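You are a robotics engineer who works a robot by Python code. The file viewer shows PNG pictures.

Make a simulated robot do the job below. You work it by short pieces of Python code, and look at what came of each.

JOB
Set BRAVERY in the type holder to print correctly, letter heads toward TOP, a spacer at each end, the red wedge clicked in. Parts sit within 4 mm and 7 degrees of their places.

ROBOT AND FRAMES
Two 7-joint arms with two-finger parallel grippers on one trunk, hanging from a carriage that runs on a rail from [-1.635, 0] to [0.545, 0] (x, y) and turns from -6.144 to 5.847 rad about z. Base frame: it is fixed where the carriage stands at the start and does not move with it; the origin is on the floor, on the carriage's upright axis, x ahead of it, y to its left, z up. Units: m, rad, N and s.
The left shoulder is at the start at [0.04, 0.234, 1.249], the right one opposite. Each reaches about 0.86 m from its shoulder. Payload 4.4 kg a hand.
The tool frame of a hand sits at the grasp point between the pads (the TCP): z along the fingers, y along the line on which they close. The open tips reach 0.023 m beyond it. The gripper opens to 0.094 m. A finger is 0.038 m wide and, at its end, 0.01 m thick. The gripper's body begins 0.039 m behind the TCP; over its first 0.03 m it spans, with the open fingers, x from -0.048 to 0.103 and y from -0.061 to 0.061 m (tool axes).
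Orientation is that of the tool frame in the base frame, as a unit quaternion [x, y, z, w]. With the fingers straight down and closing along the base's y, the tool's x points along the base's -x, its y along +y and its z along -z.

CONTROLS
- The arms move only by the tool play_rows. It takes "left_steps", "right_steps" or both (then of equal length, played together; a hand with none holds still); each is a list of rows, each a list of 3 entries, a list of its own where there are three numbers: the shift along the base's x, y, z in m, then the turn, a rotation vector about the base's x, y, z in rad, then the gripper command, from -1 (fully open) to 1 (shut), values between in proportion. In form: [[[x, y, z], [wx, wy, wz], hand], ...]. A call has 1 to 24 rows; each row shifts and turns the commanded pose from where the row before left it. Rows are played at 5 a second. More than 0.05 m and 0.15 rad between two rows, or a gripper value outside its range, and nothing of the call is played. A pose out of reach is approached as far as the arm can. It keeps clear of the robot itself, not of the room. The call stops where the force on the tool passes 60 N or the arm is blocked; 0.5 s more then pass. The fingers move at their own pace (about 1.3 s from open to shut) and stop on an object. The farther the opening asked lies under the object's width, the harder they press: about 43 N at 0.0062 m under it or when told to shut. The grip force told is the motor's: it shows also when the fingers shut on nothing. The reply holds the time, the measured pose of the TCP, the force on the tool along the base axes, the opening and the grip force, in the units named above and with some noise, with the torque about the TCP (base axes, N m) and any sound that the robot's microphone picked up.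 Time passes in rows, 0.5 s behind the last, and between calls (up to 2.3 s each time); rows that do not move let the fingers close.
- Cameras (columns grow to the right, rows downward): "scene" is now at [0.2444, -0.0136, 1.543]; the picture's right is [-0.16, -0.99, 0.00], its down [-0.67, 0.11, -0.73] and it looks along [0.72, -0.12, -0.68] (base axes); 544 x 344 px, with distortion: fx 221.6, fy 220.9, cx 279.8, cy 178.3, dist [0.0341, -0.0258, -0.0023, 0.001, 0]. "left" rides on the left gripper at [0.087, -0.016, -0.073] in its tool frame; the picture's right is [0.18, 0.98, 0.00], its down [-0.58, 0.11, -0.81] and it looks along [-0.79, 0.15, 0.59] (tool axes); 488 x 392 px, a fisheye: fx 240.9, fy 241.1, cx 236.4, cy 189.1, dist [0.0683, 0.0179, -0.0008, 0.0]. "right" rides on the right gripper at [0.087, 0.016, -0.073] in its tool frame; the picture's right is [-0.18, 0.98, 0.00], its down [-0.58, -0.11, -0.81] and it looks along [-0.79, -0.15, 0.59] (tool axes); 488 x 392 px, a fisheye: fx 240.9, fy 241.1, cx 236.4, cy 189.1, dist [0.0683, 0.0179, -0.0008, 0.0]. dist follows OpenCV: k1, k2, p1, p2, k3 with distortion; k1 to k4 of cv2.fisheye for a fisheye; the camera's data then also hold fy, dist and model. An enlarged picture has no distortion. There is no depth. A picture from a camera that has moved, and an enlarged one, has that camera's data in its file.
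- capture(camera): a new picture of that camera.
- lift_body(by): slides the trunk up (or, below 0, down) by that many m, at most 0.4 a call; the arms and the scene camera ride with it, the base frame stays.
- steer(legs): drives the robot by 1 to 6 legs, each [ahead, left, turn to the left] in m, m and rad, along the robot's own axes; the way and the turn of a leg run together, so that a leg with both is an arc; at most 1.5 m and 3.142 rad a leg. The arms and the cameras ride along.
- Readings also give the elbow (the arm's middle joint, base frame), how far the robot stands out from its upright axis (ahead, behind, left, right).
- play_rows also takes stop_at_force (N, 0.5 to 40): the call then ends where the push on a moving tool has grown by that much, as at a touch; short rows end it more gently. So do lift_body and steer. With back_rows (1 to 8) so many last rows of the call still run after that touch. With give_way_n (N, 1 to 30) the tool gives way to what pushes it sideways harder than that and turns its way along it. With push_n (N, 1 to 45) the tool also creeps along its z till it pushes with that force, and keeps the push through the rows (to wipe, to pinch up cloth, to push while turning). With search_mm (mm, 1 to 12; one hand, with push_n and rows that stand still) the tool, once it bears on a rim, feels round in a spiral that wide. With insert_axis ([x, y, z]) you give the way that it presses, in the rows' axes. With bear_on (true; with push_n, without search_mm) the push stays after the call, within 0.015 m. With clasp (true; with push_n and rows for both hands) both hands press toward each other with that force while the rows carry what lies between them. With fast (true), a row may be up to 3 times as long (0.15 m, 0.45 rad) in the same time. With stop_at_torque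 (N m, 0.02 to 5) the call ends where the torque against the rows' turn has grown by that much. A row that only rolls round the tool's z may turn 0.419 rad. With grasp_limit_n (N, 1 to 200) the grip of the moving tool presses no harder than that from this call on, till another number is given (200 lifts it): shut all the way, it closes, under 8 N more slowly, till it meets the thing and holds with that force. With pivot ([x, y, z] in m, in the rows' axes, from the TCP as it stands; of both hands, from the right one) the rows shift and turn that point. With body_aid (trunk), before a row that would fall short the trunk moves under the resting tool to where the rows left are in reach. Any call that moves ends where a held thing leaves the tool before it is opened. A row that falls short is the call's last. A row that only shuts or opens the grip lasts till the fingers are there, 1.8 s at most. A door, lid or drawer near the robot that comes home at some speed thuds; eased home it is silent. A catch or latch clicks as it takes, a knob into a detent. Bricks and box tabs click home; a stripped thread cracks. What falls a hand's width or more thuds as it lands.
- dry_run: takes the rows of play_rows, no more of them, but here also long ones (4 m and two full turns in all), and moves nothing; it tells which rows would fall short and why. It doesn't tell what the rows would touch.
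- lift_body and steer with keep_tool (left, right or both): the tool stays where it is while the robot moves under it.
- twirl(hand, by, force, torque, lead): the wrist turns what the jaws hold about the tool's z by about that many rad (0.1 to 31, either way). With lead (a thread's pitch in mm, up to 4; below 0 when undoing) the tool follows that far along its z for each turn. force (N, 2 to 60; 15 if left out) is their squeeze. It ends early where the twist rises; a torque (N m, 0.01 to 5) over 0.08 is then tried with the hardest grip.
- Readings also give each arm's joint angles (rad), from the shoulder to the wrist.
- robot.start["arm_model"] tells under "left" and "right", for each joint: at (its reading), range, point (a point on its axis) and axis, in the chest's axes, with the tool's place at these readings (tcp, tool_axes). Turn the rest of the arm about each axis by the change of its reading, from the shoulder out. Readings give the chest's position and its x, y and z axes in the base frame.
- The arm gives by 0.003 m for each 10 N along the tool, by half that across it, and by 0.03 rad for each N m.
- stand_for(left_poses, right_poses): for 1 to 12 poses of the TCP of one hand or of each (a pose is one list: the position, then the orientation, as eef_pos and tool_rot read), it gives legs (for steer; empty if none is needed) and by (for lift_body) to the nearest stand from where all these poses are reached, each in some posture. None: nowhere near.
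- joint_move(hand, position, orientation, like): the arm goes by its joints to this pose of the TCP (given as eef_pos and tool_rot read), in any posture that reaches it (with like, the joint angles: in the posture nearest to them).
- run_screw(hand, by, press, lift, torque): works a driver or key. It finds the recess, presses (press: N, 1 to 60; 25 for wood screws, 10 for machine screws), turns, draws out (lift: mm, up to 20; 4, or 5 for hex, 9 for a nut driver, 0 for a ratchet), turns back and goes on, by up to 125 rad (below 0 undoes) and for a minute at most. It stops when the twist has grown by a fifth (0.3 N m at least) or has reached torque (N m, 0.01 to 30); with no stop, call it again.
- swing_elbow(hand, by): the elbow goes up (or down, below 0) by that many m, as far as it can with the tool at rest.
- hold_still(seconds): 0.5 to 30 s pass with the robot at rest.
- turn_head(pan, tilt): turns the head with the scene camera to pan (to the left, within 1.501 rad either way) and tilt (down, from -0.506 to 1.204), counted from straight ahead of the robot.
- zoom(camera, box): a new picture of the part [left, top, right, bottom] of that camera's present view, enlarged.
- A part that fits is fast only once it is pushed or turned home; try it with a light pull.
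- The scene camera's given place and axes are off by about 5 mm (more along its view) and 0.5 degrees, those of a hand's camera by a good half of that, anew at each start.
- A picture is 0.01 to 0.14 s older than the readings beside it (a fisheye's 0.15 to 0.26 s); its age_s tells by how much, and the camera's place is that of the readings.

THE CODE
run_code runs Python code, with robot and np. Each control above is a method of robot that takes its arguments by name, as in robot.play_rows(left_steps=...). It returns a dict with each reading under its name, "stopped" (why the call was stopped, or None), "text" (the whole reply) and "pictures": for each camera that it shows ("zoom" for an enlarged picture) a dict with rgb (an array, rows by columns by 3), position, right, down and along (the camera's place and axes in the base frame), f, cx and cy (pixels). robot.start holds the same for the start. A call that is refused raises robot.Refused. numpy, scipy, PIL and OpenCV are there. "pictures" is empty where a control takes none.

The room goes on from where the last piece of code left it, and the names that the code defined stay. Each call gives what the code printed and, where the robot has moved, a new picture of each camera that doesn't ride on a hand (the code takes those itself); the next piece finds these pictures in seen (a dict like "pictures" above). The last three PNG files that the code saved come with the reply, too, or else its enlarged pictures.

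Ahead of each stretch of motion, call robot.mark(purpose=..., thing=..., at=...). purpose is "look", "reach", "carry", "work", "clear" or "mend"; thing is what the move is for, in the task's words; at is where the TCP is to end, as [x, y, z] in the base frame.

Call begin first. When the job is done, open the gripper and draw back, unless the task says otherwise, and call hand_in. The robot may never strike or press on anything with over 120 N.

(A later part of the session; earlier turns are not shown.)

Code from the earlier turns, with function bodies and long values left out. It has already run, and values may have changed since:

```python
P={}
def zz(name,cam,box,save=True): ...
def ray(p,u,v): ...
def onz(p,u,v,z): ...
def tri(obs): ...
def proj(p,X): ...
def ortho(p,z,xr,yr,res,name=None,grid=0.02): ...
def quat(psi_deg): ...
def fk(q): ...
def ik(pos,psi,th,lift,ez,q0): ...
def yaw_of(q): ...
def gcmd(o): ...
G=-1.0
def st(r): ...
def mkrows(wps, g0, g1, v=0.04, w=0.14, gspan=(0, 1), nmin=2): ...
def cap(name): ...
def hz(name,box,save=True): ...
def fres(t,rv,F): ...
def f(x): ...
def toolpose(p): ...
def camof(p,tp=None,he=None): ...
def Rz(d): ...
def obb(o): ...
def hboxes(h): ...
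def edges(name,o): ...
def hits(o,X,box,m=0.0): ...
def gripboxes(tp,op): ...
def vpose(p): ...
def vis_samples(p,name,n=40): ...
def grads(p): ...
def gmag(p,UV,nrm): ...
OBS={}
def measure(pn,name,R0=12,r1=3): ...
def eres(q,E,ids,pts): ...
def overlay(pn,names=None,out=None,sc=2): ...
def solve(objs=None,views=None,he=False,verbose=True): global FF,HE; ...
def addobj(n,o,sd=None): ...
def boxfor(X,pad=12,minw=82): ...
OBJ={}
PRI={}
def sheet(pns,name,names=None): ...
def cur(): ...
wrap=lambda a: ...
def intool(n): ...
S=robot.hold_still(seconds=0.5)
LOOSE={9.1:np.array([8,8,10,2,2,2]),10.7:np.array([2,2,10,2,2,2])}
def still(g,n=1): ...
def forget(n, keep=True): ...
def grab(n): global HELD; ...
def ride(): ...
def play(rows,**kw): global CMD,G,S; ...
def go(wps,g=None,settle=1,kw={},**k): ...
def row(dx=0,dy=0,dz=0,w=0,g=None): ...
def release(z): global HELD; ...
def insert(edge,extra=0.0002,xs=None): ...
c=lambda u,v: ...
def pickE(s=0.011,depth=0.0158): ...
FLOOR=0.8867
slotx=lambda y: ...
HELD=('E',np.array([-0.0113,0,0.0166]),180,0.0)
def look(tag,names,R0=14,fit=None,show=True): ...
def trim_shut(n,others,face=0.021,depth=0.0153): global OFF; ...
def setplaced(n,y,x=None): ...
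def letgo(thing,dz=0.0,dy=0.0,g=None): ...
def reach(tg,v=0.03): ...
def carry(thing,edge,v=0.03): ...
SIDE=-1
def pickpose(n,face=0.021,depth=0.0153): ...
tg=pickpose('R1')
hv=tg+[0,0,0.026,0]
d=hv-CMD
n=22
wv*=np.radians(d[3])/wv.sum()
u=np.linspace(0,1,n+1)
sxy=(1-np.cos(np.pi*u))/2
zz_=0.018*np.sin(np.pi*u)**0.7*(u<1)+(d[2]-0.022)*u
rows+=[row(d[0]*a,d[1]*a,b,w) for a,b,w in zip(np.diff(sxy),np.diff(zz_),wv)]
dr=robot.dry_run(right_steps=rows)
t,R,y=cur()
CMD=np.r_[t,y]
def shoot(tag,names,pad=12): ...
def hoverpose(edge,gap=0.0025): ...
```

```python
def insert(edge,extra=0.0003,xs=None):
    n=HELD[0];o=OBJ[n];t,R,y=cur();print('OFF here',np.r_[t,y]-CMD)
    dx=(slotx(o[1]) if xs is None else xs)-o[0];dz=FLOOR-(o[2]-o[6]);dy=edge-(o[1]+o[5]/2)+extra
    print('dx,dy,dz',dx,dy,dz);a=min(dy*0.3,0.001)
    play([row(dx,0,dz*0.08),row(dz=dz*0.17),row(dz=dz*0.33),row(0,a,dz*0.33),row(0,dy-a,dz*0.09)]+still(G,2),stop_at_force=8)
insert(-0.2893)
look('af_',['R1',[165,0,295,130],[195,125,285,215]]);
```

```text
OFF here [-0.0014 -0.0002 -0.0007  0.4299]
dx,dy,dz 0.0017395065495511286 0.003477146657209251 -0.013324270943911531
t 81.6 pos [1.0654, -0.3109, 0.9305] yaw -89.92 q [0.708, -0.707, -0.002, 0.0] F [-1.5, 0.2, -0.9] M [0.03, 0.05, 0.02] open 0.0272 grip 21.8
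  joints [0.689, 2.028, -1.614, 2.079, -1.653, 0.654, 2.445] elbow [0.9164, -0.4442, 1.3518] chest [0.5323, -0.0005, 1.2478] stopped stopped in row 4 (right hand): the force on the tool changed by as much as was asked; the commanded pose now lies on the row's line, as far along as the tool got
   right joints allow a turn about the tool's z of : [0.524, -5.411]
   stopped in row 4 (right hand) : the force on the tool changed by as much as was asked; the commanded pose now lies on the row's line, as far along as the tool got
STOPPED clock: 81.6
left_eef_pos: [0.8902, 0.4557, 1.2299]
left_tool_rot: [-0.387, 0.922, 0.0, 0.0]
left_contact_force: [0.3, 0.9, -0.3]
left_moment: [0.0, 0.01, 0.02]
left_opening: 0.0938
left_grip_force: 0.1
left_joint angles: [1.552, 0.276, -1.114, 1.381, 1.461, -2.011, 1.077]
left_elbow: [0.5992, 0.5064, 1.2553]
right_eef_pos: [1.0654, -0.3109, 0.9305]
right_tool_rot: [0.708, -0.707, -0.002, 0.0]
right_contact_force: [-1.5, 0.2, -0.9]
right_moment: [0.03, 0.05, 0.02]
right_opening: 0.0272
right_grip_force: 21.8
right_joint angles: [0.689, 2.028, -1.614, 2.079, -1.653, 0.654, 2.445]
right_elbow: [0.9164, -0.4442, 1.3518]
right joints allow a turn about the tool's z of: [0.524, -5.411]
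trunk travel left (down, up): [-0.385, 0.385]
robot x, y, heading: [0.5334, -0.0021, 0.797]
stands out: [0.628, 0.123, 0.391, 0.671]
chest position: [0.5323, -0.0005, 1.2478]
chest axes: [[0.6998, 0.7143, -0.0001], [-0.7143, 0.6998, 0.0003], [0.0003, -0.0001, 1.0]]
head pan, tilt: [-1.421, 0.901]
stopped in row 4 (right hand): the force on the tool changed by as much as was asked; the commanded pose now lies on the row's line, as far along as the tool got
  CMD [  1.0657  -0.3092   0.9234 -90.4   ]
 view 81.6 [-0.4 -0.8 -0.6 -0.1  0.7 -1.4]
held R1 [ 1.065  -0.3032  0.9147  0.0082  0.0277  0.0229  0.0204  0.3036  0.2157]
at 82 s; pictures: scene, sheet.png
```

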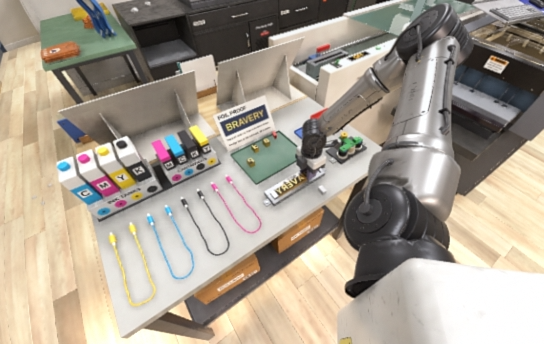

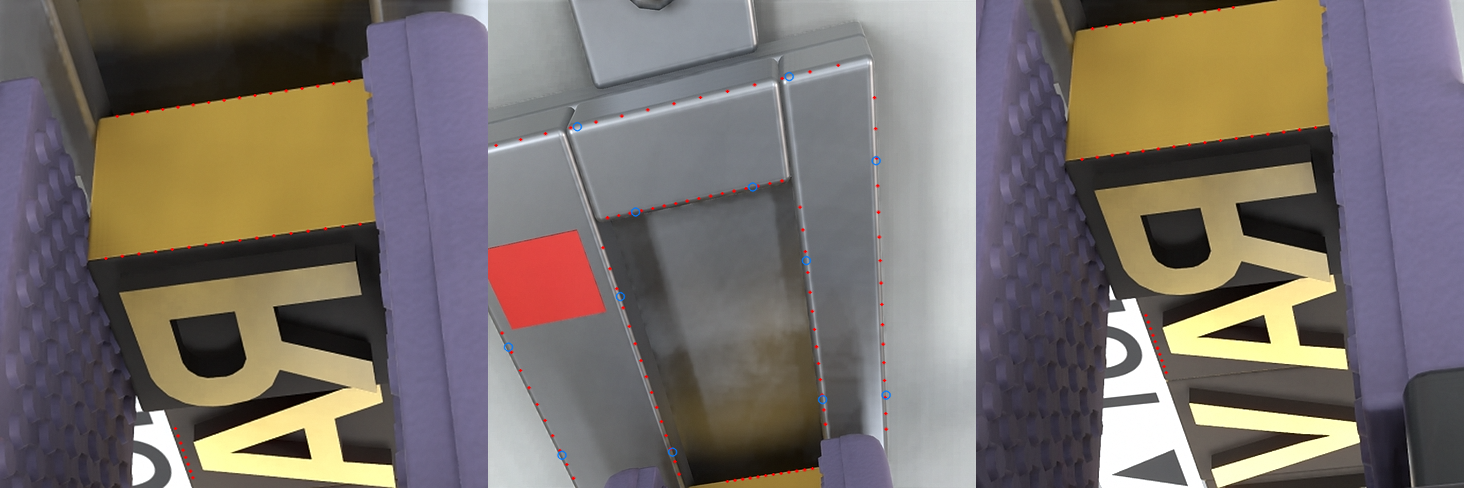

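```python
t,R,y=cur();CMD=np.r_[t,y]
play([row(-0.0007,0,-0.003),row(0,0.001,-0.0037),row(0,0.0017,-0.0008)]+still(G,2),stop_at_force=8)
look('ag_',['R1',[165,0,295,130],[195,125,285,215]]);
```

```text
t 82.8 pos [1.0643, -0.3107, 0.924] yaw -89.92 q [0.708, -0.707, -0.001, 0.0] F [0.0, -0.4, -0.9] M [-0.02, -0.01, 0.01] open 0.0272 grip 21.7
  joints [0.686, 2.009, -1.623, 2.073, -1.677, 0.642, 2.471] elbow [0.9237, -0.4414, 1.3493] chest [0.5324, -0.0005, 1.2478] stopped None
   left_mean force : [0.44, -0.17, 0.03]
   right_mean force : [-0.29, 0.62, -1.46]
   right joints allow a turn about the tool's z of : [0.524, -5.411]
  CMD [  1.0643  -0.3094   0.9228 -89.9918]
 view 82.8 [ 0.3 -0.8 -0.4 -0.1  0.6 -0.1]
held R1 [ 1.0649 -0.3018  0.9074  0.0416  0.0277  0.0229  0.0204  0.2344  0.1874]
at 83 s; pictures: scene, sheet.png
```

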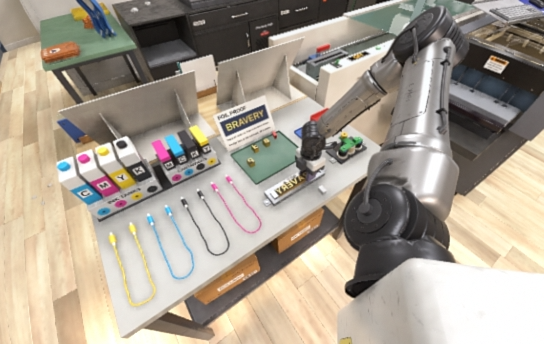

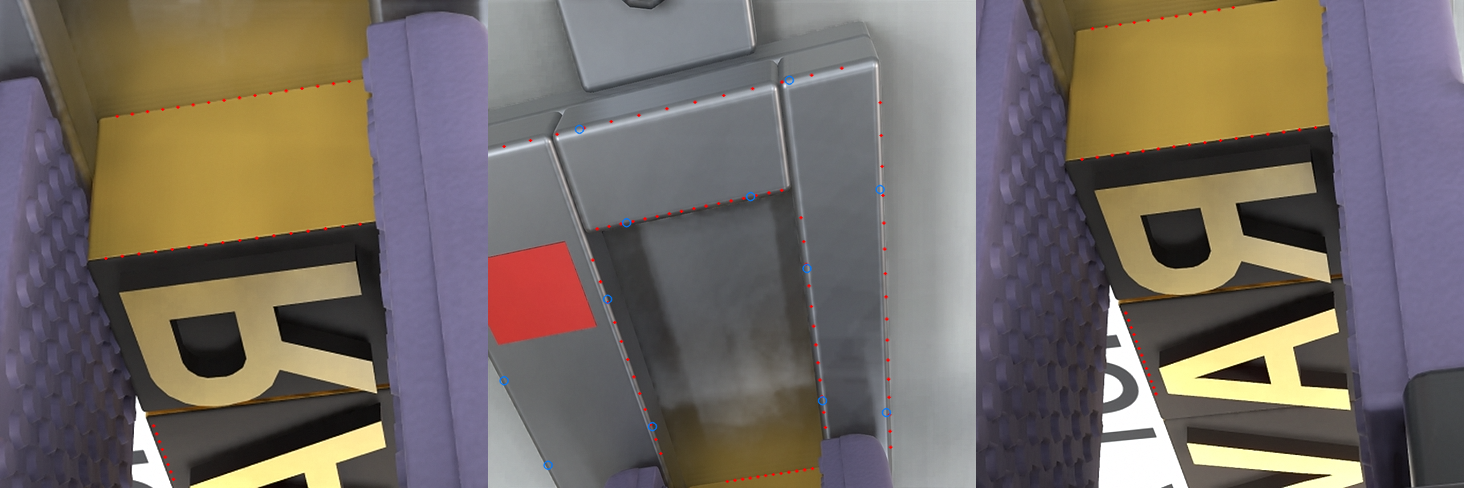

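```python
letgo("letter R",dz=-0.0001,dy=0.0011);setplaced('R1',-0.3008,1.0647)
t,R,y=cur();CMD=np.r_[t,y]
tg=pickpose('B',0.0215)-[0.0003,-0.001,-0.0005,0];print(tg)
robot.mark(purpose="reach",thing="letter B",at=tg[:3].tolist())
reach(tg,0.035)
look('ah_',['B','W','P'],R0=20);solve(objs=['B','W'],views=[S['clock']]);intool('B');overlay('ah_W');zz('ah_s','scene',[255,160,335,210]);
```

```text
t 83.8 pos [1.0652, -0.3099, 0.9233] yaw -90.00 q [-0.707, 0.707, -0.001, 0.0] F [0.6, -0.3, 0.7] M [-0.03, -0.02, 0.01] open 0.0401 grip 0.0
  joints [0.686, 2.007, -1.623, 2.075, -1.684, 0.644, 2.48] elbow [0.9219, -0.4408, 1.3475] chest [0.5325, -0.0006, 1.2478] stopped None
   left_mean force : [-0.13, 0.12, 0.09]
   right_mean force : [0.09, -0.03, -0.19]
   right joints allow a turn about the tool's z of : [0.524, -5.411]
  CMD [  1.0643  -0.3083   0.9227 -89.9918]
[  1.3051  -0.2991   0.9192 -88.7997]
t 86.5 pos [1.3026, -0.2998, 0.9182] yaw -89.03 q [0.713, -0.701, 0.002, 0.0] F [-0.9, -0.4, -0.8] M [-0.01, 0.0, 0.03] open 0.0401 grip 0.0
  joints [0.73, 1.546, -1.253, 1.168, -1.37, 1.086, 1.915] elbow [1.0215, -0.3757, 1.2256] chest [0.5326, -0.0006, 1.2478] stopped None
   left_mean force : [-0.24, 0.02, -0.36]
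   right_mean force : [0.37, -0.25, -0.45]
   right joints allow a turn about the tool's z of : [1.047, -4.887]
  CMD [  1.3051  -0.2991   0.9192 -88.7997]
 view 86.5 [ 0.3 -0.4  0.2  1.2  0.3 -0.7]
B [ 1.3052 -0.2896  0.9034  1.1663  0.0279  0.0219  0.0204] sd [0.03 0.02 0.04 0.06] n 178 med 0.16 out 4
W [  1.3245  -0.3463   0.9036 -15.6706   0.0271   0.0119   0.024 ] sd [0.08 0.06 0.05 0.23] n 40 med 0.17 out 0
 view 86.5 [ 0.4 -0.4  0.1  1.7  0.9 -0. ]
B top centre in tool mm [-10.54  -2.56  14.71] yaw rel -90.11 tool tilt deg [ 0.03 -0.11]
at 87 s; pictures: scene, sheet.png, ov_ah_W.png, ah_s.png
```

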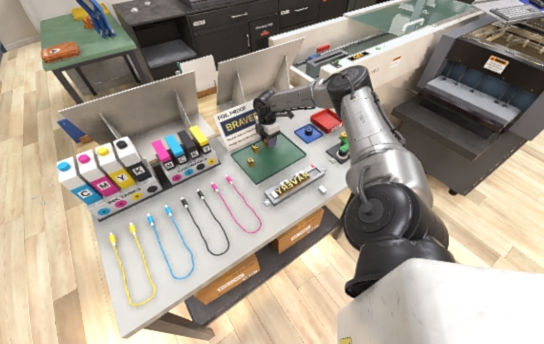

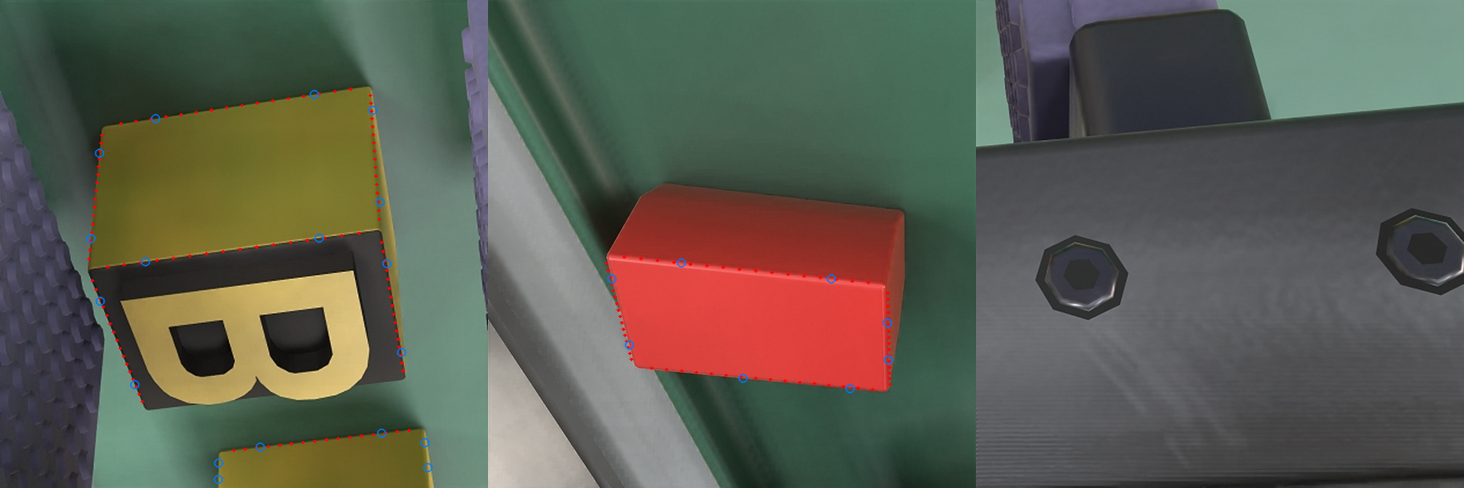

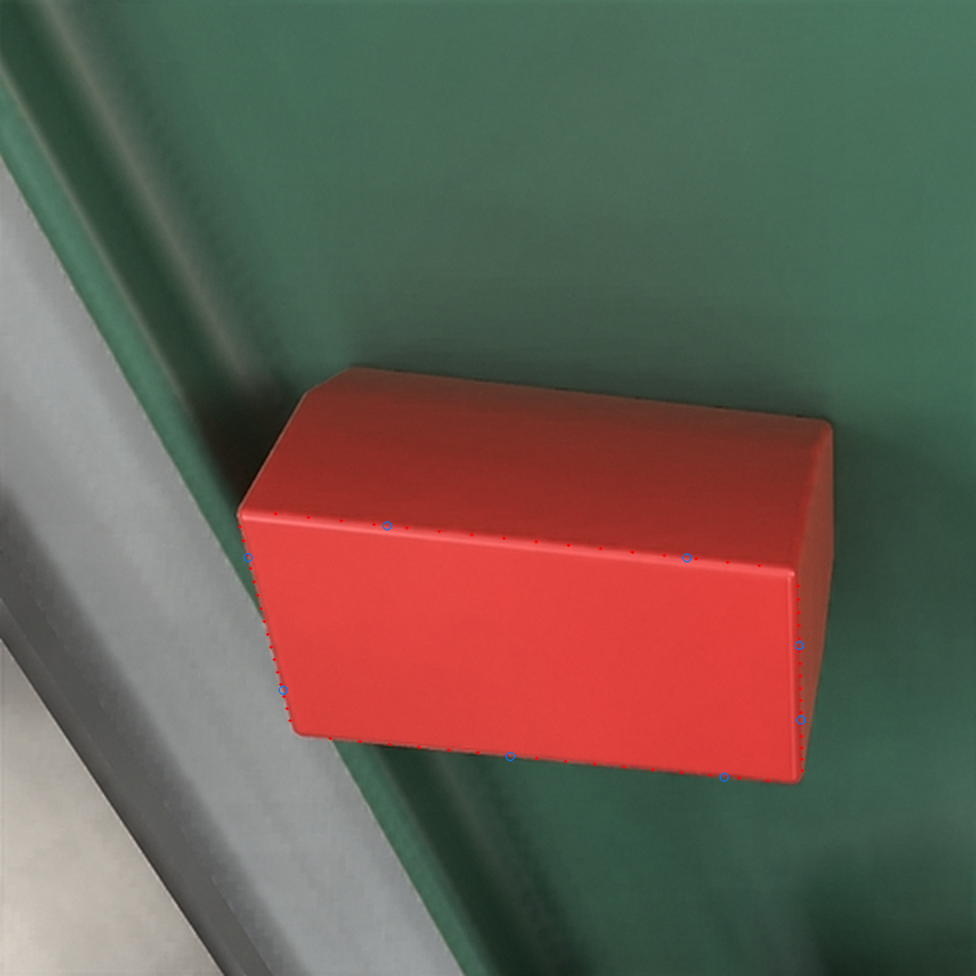

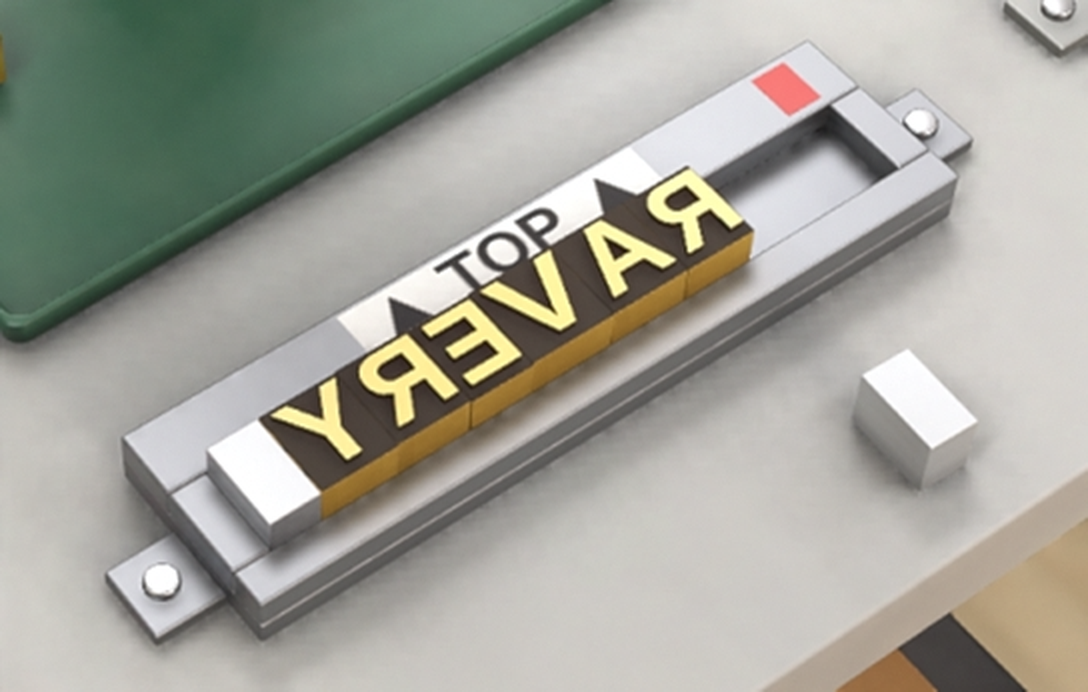

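```python
trim_shut('B',['W','F'],face=0.0215)
assert 0.026<S['right_opening']<0.029
OFF=np.array([-0.0008,0.0,0.0,0.0])
carry("letter B",-0.3123)
look('ai_',['B',[165,20,295,150],[195,125,285,215]]);cap('ai0');
```

```text
trim [0.0026 0.     0.0006 0.115 ] OFF here [-0.0023 -0.001  -0.0011 -0.149 ]
t 87.6 pos [1.3049, -0.2981, 0.9184] yaw -89.03 q [0.713, -0.701, 0.002, 0.0] F [-0.3, -0.2, 0.3] M [0.02, 0.0, 0.04] open 0.0276 grip 22.3
  joints [0.735, 1.538, -1.246, 1.15, -1.374, 1.096, 1.906] elbow [1.0217, -0.3706, 1.2237] chest [0.5325, -0.0006, 1.2478] stopped None
   right joints allow a turn about the tool's z of : [1.047, -4.887]
  CMD [  1.3077  -0.2991   0.9197 -88.6847]
 view 87.6 [ 0.1 -1.8  0.1 -0.4  0.7  0.9]
B top centre in tool mm [-10.48   0.41  15.28] yaw rel -90.05 tool tilt deg [ 0.06 -0.2 ]
held B [-10.48   0.    15.28] 90 pitch deg 0.20
[  1.0651  -0.3362   0.9374 -90.1   ]
t 90.5 pos [1.0619, -0.3359, 0.9381] yaw -89.84 q [0.708, -0.706, 0.002, -0.002] F [-0.1, 0.2, -0.9] M [-0.01, 0.01, 0.01] open 0.0276 grip 25.0
  joints [0.695, 2.07, -1.649, 2.056, -1.595, 0.623, 2.346] elbow [0.9031, -0.4444, 1.3657] chest [0.5325, -0.0006, 1.2481] stopped None
   left_mean force : [-0.21, 0.24, -0.11]
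   right_mean force : [0.45, -0.13, -1.65]
   right joints allow a turn about the tool's z of : [0.524, -5.236]
  CMD [  1.0651  -0.3362   0.9374 -90.1   ]
 view 90.5 [ 0.  -0.7 -0.5  0.1  0.4 -1.3]
held B [ 1.0625 -0.3261  0.9219  0.0835  0.0279  0.0219  0.0204  0.1706 -0.1639]
at 91 s; pictures: scene, sheet.png, ai0.png
```

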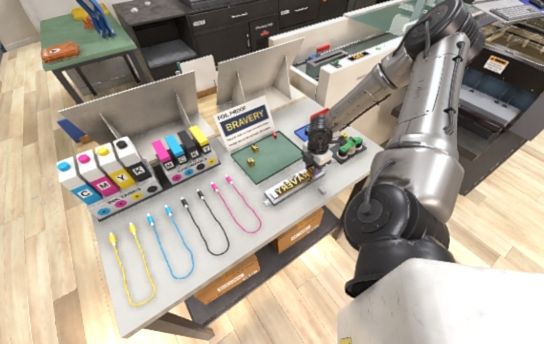

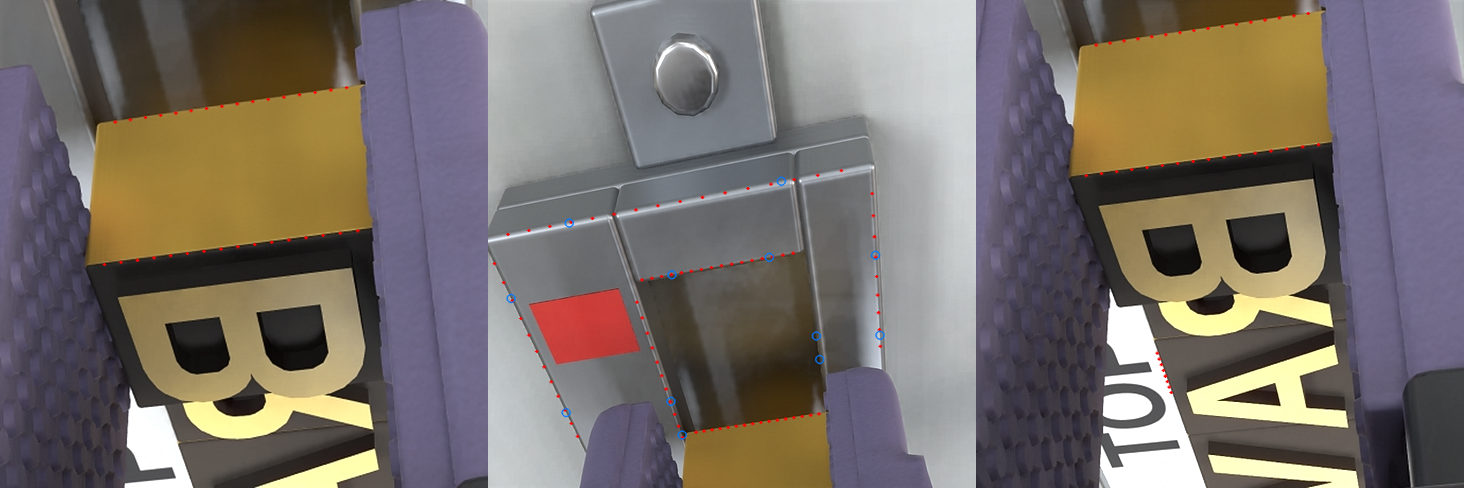

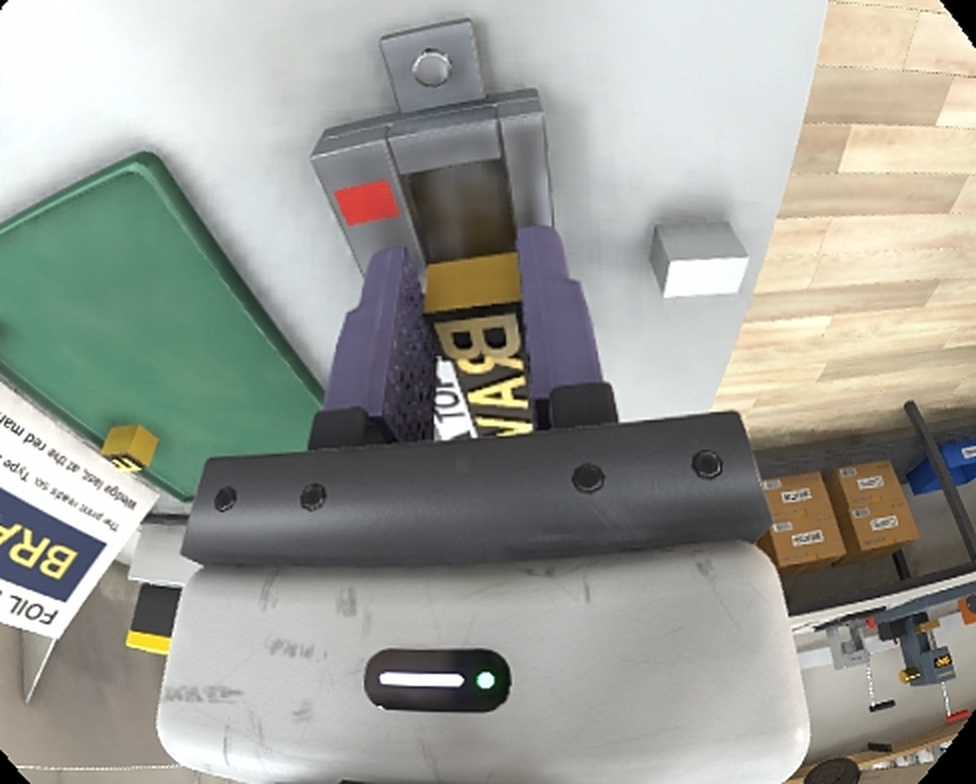

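```python
hz('aiS',[308,88,392,172],False);q=camof(P['aiS'],vpose(P['aiS']))
OBJ['S2']=np.array([0.987,-0.317,0.8988,0,0.0279,0.0158,0.0196]);PRI['S2']=(OBJ['S2'].copy(),np.array([.01,.01,.0005,10,.0001,.0001,.0001]))
for k in [k for k in OBS if k[1]=='S2']:OBS.pop(k)
for R0,r1 in((40,5),(6,3),(0,2)):
    measure('aiS','S2',R0,r1);solve(objs=['S2'],views=[],verbose=R0==0)
overlay('aiS')
insert(-0.3123,extra=0.0006,xs=1.0638)
if S['stopped']: t,R,y=cur();CMD=np.r_[t,y]
look('aj_',['B',[165,20,295,150],[195,125,285,215],'S2']);
```

```text
S2 [ 0.9879 -0.3159  0.8985 -2.1616  0.0277  0.0158  0.0196] sd [0.11 0.2  0.21 0.21] n 18 med 0.20 out 1
OFF here [-0.0026 -0.0004 -0.0003  0.1835]
dx,dy,dz 0.0012623204559805146 0.003464254838434166 -0.014743231136715496
t 91.9 pos [1.0651, -0.3358, 0.9311] yaw -89.84 q [0.708, -0.706, 0.002, 0.0] F [-0.2, -1.2, -1.0] M [-0.04, 0.04, 0.01] open 0.0276 grip 25.1
  joints [0.689, 2.054, -1.655, 2.042, -1.6, 0.613, 2.351] elbow [0.9107, -0.4454, 1.3602] chest [0.5326, -0.0005, 1.2481] stopped stopped in row 5 (right hand): the force on the tool changed by as much as was asked; the commanded pose now lies on the row's line, as far along as the tool got
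   right joints allow a turn about the tool's z of : [0.524, -5.236]
   stopped in row 5 (right hand) : the force on the tool changed by as much as was asked; the commanded pose now lies on the row's line, as far along as the tool got
STOPPED clock: 91.9
left_eef_pos: [0.8905, 0.4556, 1.23]
left_tool_rot: [-0.387, 0.922, 0.0, 0.0]
left_contact_force: [-0.7, 0.4, 0.2]
left_moment: [-0.02, -0.01, -0.03]
left_opening: 0.0938
left_grip_force: 0.0
left_joint angles: [1.552, 0.276, -1.114, 1.381, 1.461, -2.011, 1.077]
left_elbow: [0.5983, 0.5084, 1.2559]
right_eef_pos: [1.0651, -0.3358, 0.9311]
right_tool_rot: [0.708, -0.706, 0.002, 0.0]
right_contact_force: [-0.2, -1.2, -1.0]
right_moment: [-0.04, 0.04, 0.01]
right_opening: 0.0276
right_grip_force: 25.1
right_joint angles: [0.689, 2.054, -1.655, 2.042, -1.6, 0.613, 2.351]
right_elbow: [0.9107, -0.4454, 1.3602]
right joints allow a turn about the tool's z of: [0.524, -5.236]
trunk travel left (down, up): [-0.386, 0.384]
robot x, y, heading: [0.5335, -0.0021, 0.797]
stands out: [0.628, 0.129, 0.391, 0.688]
chest position: [0.5326, -0.0005, 1.2481]
chest axes: [[0.6998, 0.7143, 0.0], [-0.7143, 0.6998, 0.0], [0.0, 0.0, 1.0]]
head pan, tilt: [-1.421, 0.901]
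stopped in row 5 (right hand): the force on the tool changed by as much as was asked; the commanded pose now lies on the row's line, as far along as the tool got
  CMD [  1.0663  -0.3328   0.9227 -90.1   ]
 view 91.9 [-0.8 -0.4 -0.9  0.3  1.8 -1.1]
held B [ 1.0642 -0.3256  0.915   0.0673  0.0279  0.0219  0.0204  0.0695 -0.0331]
at 92 s; pictures: scene, ov_aiS.png, sheet.png
```

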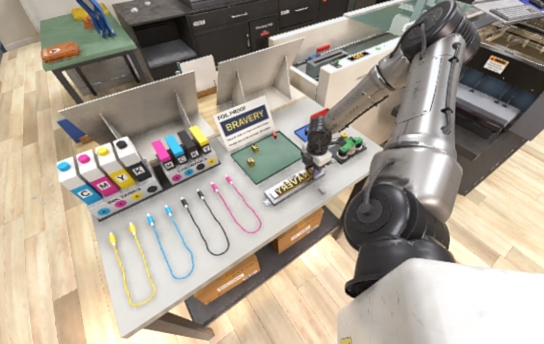

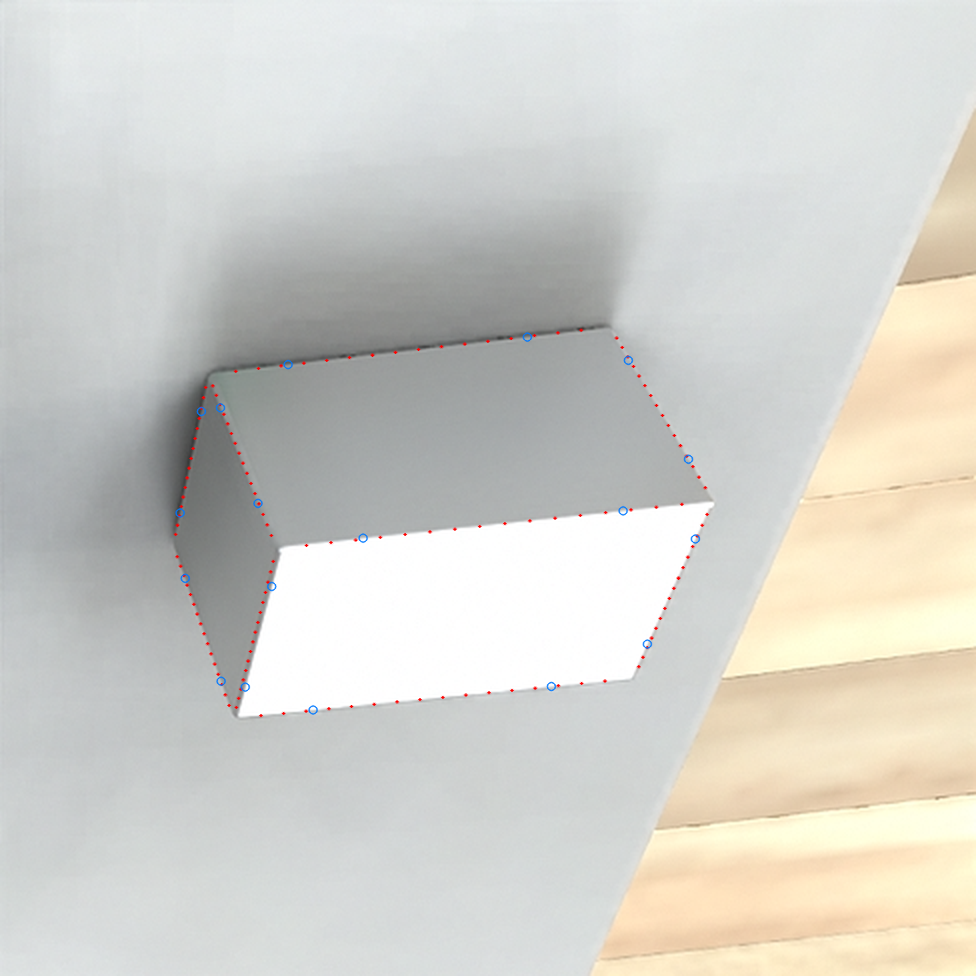

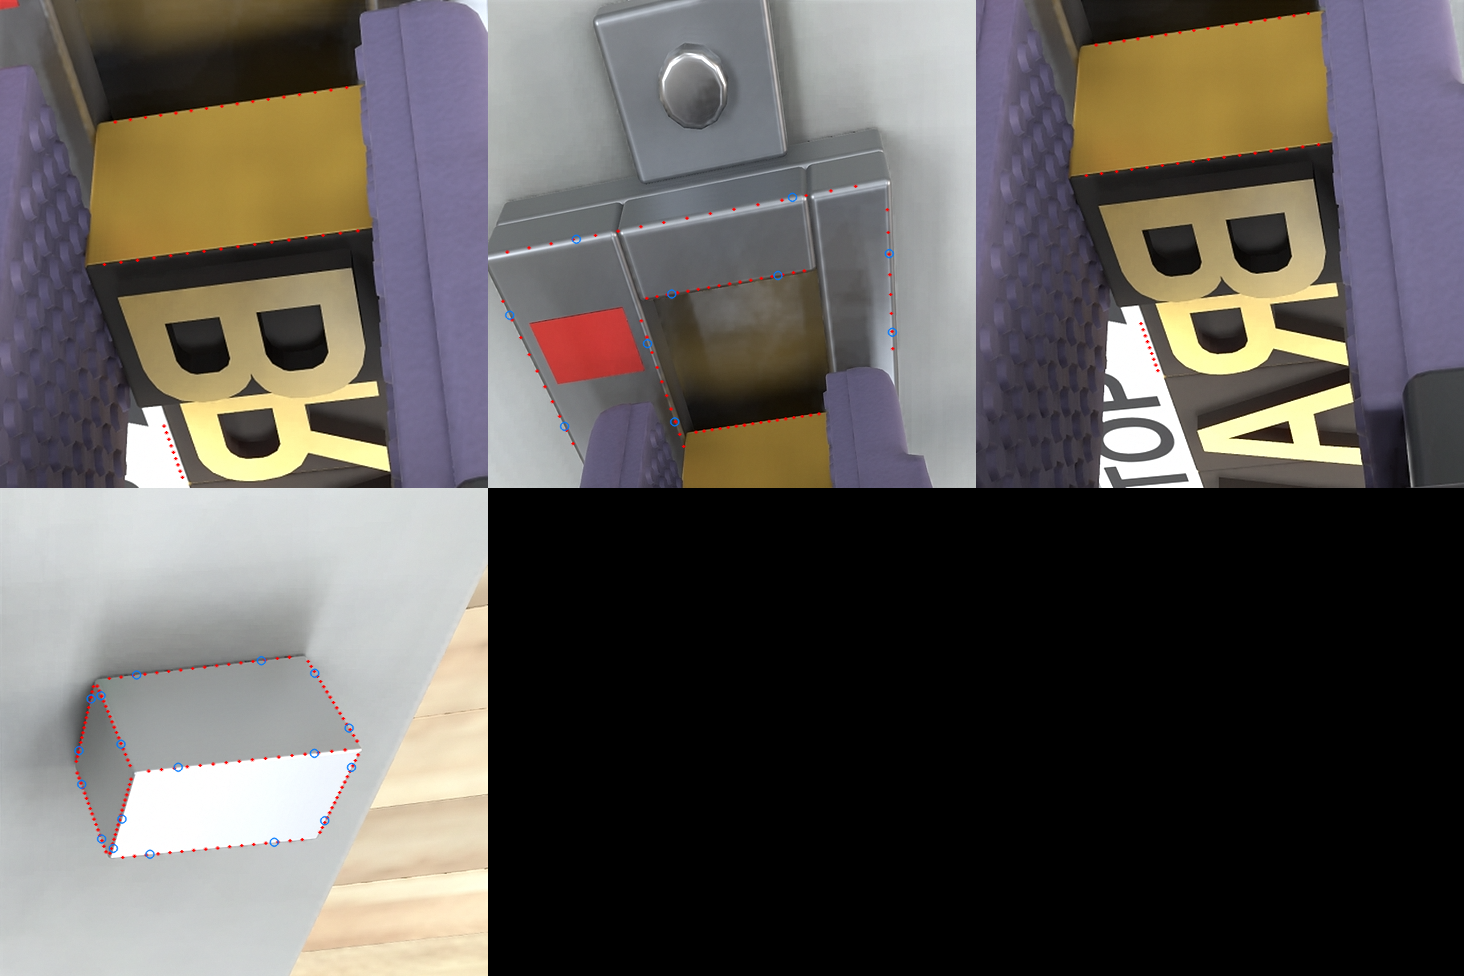

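```python
t,R,y=cur();CMD=np.r_[t,y]
play([row(-0.0004,0,-0.003),row(0,0.001,-0.004),row(0,0.0021,-0.0009)]+still(G,2),stop_at_force=8)
if S['stopped']: t,R,y=cur();CMD=np.r_[t,y]
look('ak_',['B',[165,20,295,150],[195,125,285,215],'S2']);
```

```text
t 93.1 pos [1.0653, -0.3325, 0.9235] yaw -89.84 q [0.708, -0.706, 0.002, 0.0] F [0.4, -1.7, -1.2] M [-0.02, 0.03, -0.02] open 0.0276 grip 25.1
  joints [0.684, 2.032, -1.662, 2.037, -1.627, 0.602, 2.382] elbow [0.9186, -0.4437, 1.3543] chest [0.5324, -0.0006, 1.2481] stopped None
   left_mean force : [-0.01, 0.36, -0.26]
   right_mean force : [-0.49, -0.55, -1.0]
   right joints allow a turn about the tool's z of : [0.524, -5.411]
  CMD [  1.0638  -0.333    0.9224 -89.9327]
 view 93.1 [-0.2 -1.5 -0.6 -0.1  2.5  2.9]
held B [ 1.0647 -0.3235  0.9076  0.3392  0.0279  0.0219  0.0204  0.0301  0.0679]
at 93 s; pictures: scene, sheet.png
```

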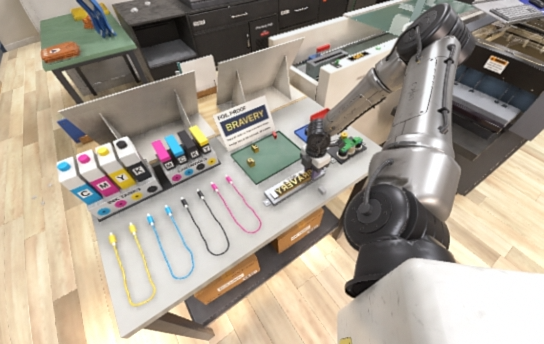

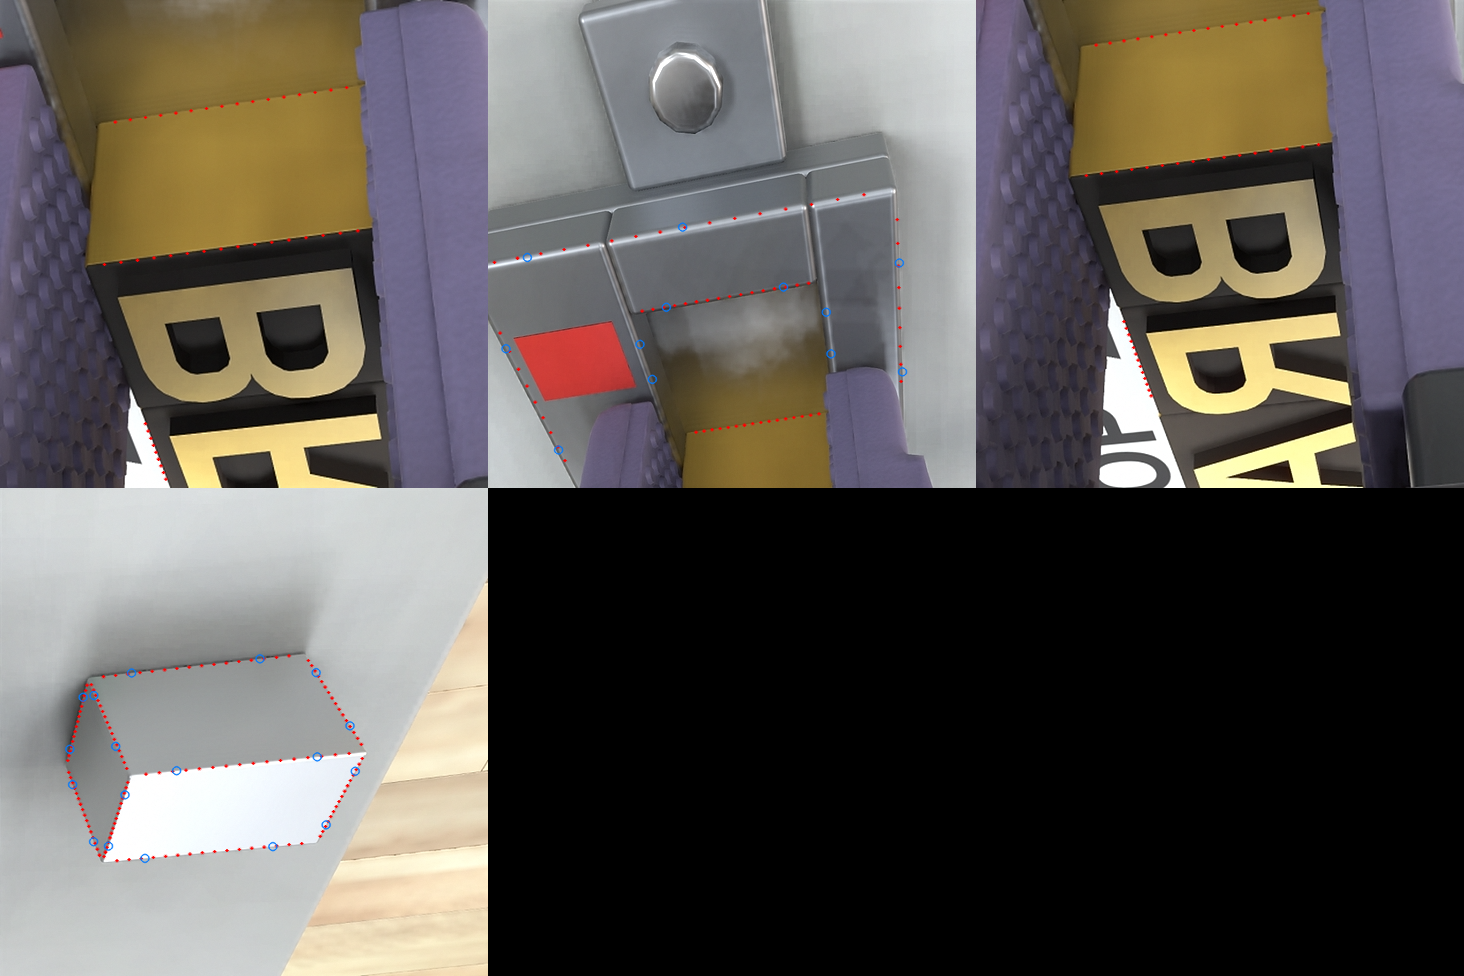

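```python
tg=pickpose('S2',0.021,0.0153);print(tg)
d=tg-CMD;print(robot.dry_run(right_steps=[row(dz=0.03),row(d[0],d[1],0,np.radians(d[3])),row(dz=d[2]-0.03)])['text'])
letgo("letter B");setplaced('B',-0.3234,1.0647)
t,R,y=cur();CMD=np.r_[t,y]
tg=tg-[0,-0.0008,-0.0003,0]
robot.mark(purpose="reach",thing="spacer",at=tg[:3].tolist())
m=(CMD+tg)/2;go([[*CMD[:2],0.943,CMD[3]],[m[0],m[1],0.952,m[3]],[*tg[:2],0.936,tg[3]],tg],v=0.02,settle=2)
look('al_',['S2','B','R1'],R0=20,fit=['B']);solve(objs=['S2'],views=[S['clock']]);intool('S2');cap('al0');
```

```text
[  0.9874  -0.329    0.9138 -92.1616]
every row is in reach
t 93.9 pos [1.0646, -0.3322, 0.9231] yaw -89.84 q [0.708, -0.706, 0.002, 0.0] F [0.0, 0.6, 0.5] M [0.02, 0.01, -0.03] open 0.0404 grip 0.1
  joints [0.684, 2.03, -1.66, 2.037, -1.628, 0.604, 2.384] elbow [0.9169, -0.445, 1.3534] chest [0.5325, -0.0006, 1.2481] stopped None
   left_mean force : [0.01, 0.16, -0.33]
   right_mean force : [-0.53, -0.44, -0.41]
   right joints allow a turn about the tool's z of : [0.524, -5.411]
  CMD [  1.0638  -0.333    0.9224 -89.9327]
t 96.2 pos [0.9877, -0.33, 0.9145] yaw -92.27 q [-0.693, 0.721, -0.001, 0.001] F [1.2, -0.5, 0.7] M [-0.01, -0.02, 0.01] open 0.0404 grip 0.0
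  joints [0.714, 2.094, -1.838, 2.236, -1.986, 0.524, 2.726] elbow [0.8901, -0.454, 1.3655] chest [0.5325, -0.0006, 1.2481] stopped None
   left_mean force : [-0.01, -0.22, 0.46]
   right_mean force : [-0.49, 0.2, -0.51]
   right joints allow a turn about the tool's z of : [0.349, -6.283]
  CMD [  0.9874  -0.3282   0.9141 -92.1616]
B [ 1.0643 -0.3234  0.907  -0.5654  0.0279  0.0219  0.0204  0.0095  0.019 ] sd [0.18 0.17 0.17 0.16] n 20 med 0.23 out 0
 view 96.2 [-0.6 -0.3 -1.6 -1.2 -0.7  0.2]
S2 [ 0.9879 -0.3158  0.8985 -2.2481  0.0278  0.0158  0.0196] sd [0.05 0.09 0.09 0.11] n 68 med 0.30 out 4
 view 96.2 [-0.7 -0.3 -1.6 -1.3 -0.6  0.4]
S2 top centre in tool mm [-13.67  -0.44  15.01] yaw rel -90.05 tool tilt deg [ 0.13 -0.08]
at 96 s; pictures: scene, sheet.png, al0.png
```

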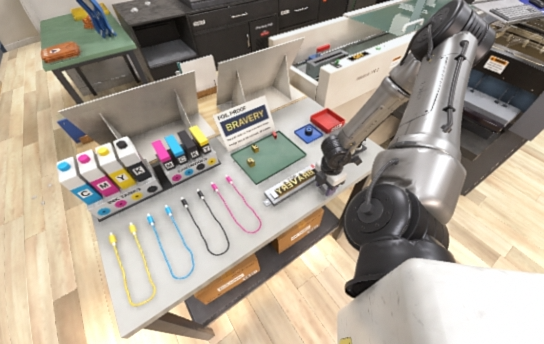

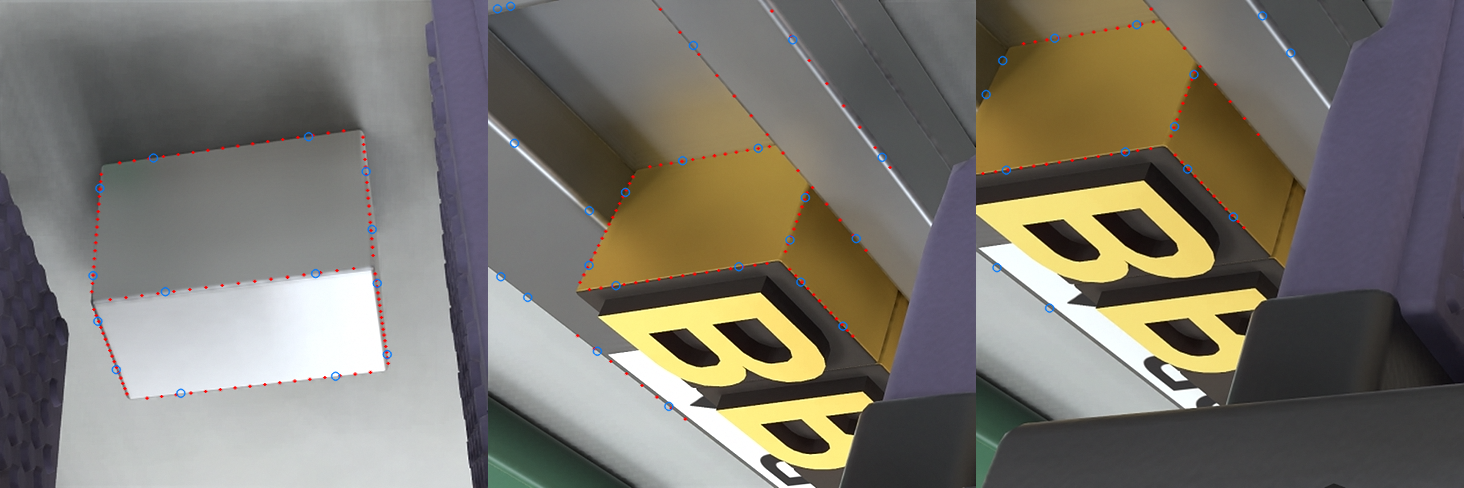

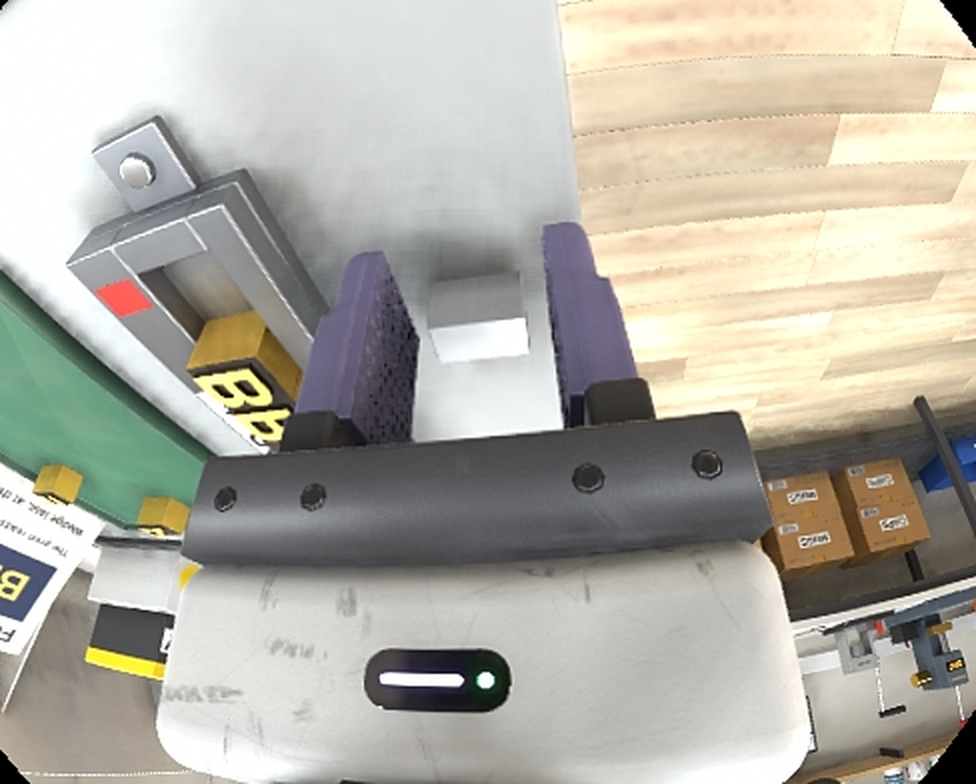

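```python
trim_shut('S2',['B'],face=0.0212)
assert 0.026<S['right_opening']<0.029
OFF=np.array([0.0,-0.001,-0.0005,0.0])
tg=hoverpose(-0.3344,0.003)-OFF-[0.0003,0,0,0];print(tg)
robot.mark(purpose="carry",thing="spacer",at=[1.0643,tg[1]+0.002,tg[2]-0.015])
go([[*CMD[:2],0.93,CMD[3]],[1.015,-0.352,0.953,-91],[tg[0]-0.004,tg[1],0.95,tg[3]],tg],v=0.018,settle=2)
look('am_',['S2',[165,50,305,190],[195,135,285,225]]);overlay('am_1');
```

```text
trim [0.0005 0.0003 0.0003 0.05  ] OFF here [-0.0005 -0.0012 -0.0006 -0.1365]
t 97.7 pos [0.9885, -0.3283, 0.9158] yaw -92.27 q [-0.693, 0.721, -0.001, 0.001] F [0.3, -0.1, 0.6] M [0.01, -0.02, 0.01] open 0.027 grip 25.2
  joints [0.716, 2.093, -1.836, 2.236, -1.986, 0.525, 2.726] elbow [0.8901, -0.454, 1.3655] chest [0.5326, -0.0006, 1.2481] stopped None
   right joints allow a turn about the tool's z of : [0.349, -6.283]
  CMD [  0.9879  -0.3279   0.9144 -92.1116]
 view 97.7 [-0.9  0.2 -1.3 -0.6  1.3  0. ]
S2 top centre in tool mm [-12.73  -0.07  15.59] yaw rel -89.98 tool tilt deg [ 0.12 -0.09]
held S2 [-12.73   0.    15.59] 90 pitch deg 0.09
[  1.0639  -0.357    0.9374 -90.1   ]
t 100.0 pos [1.063, -0.3579, 0.9386] yaw -90.16 q [-0.706, 0.708, 0.0, 0.0] F [-0.1, 0.2, -0.5] M [0.04, 0.0, -0.03] open 0.0271 grip 24.9
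  joints [0.648, 2.087, -1.662, 2.016, -1.506, 0.569, 2.241] elbow [0.9046, -0.4437, 1.3756] chest [0.5325, -0.0006, 1.2481] stopped None
   left_mean force : [-0.05, -0.01, 0.16]
   right_mean force : [0.06, -0.02, -0.32]
   right joints allow a turn about the tool's z of : [0.698, -5.236]
  CMD [  1.0639  -0.357    0.9374 -90.1   ]
 view 100.0 [-0.7 -1.1 -1.4 -0.4  0.6 -0.6]
held S2 [ 1.0624 -0.3464  0.9215 -0.2623  0.0278  0.0158  0.0196  0.0631  0.0849]
at 100 s; pictures: scene, sheet.png, ov_am_1.png
```

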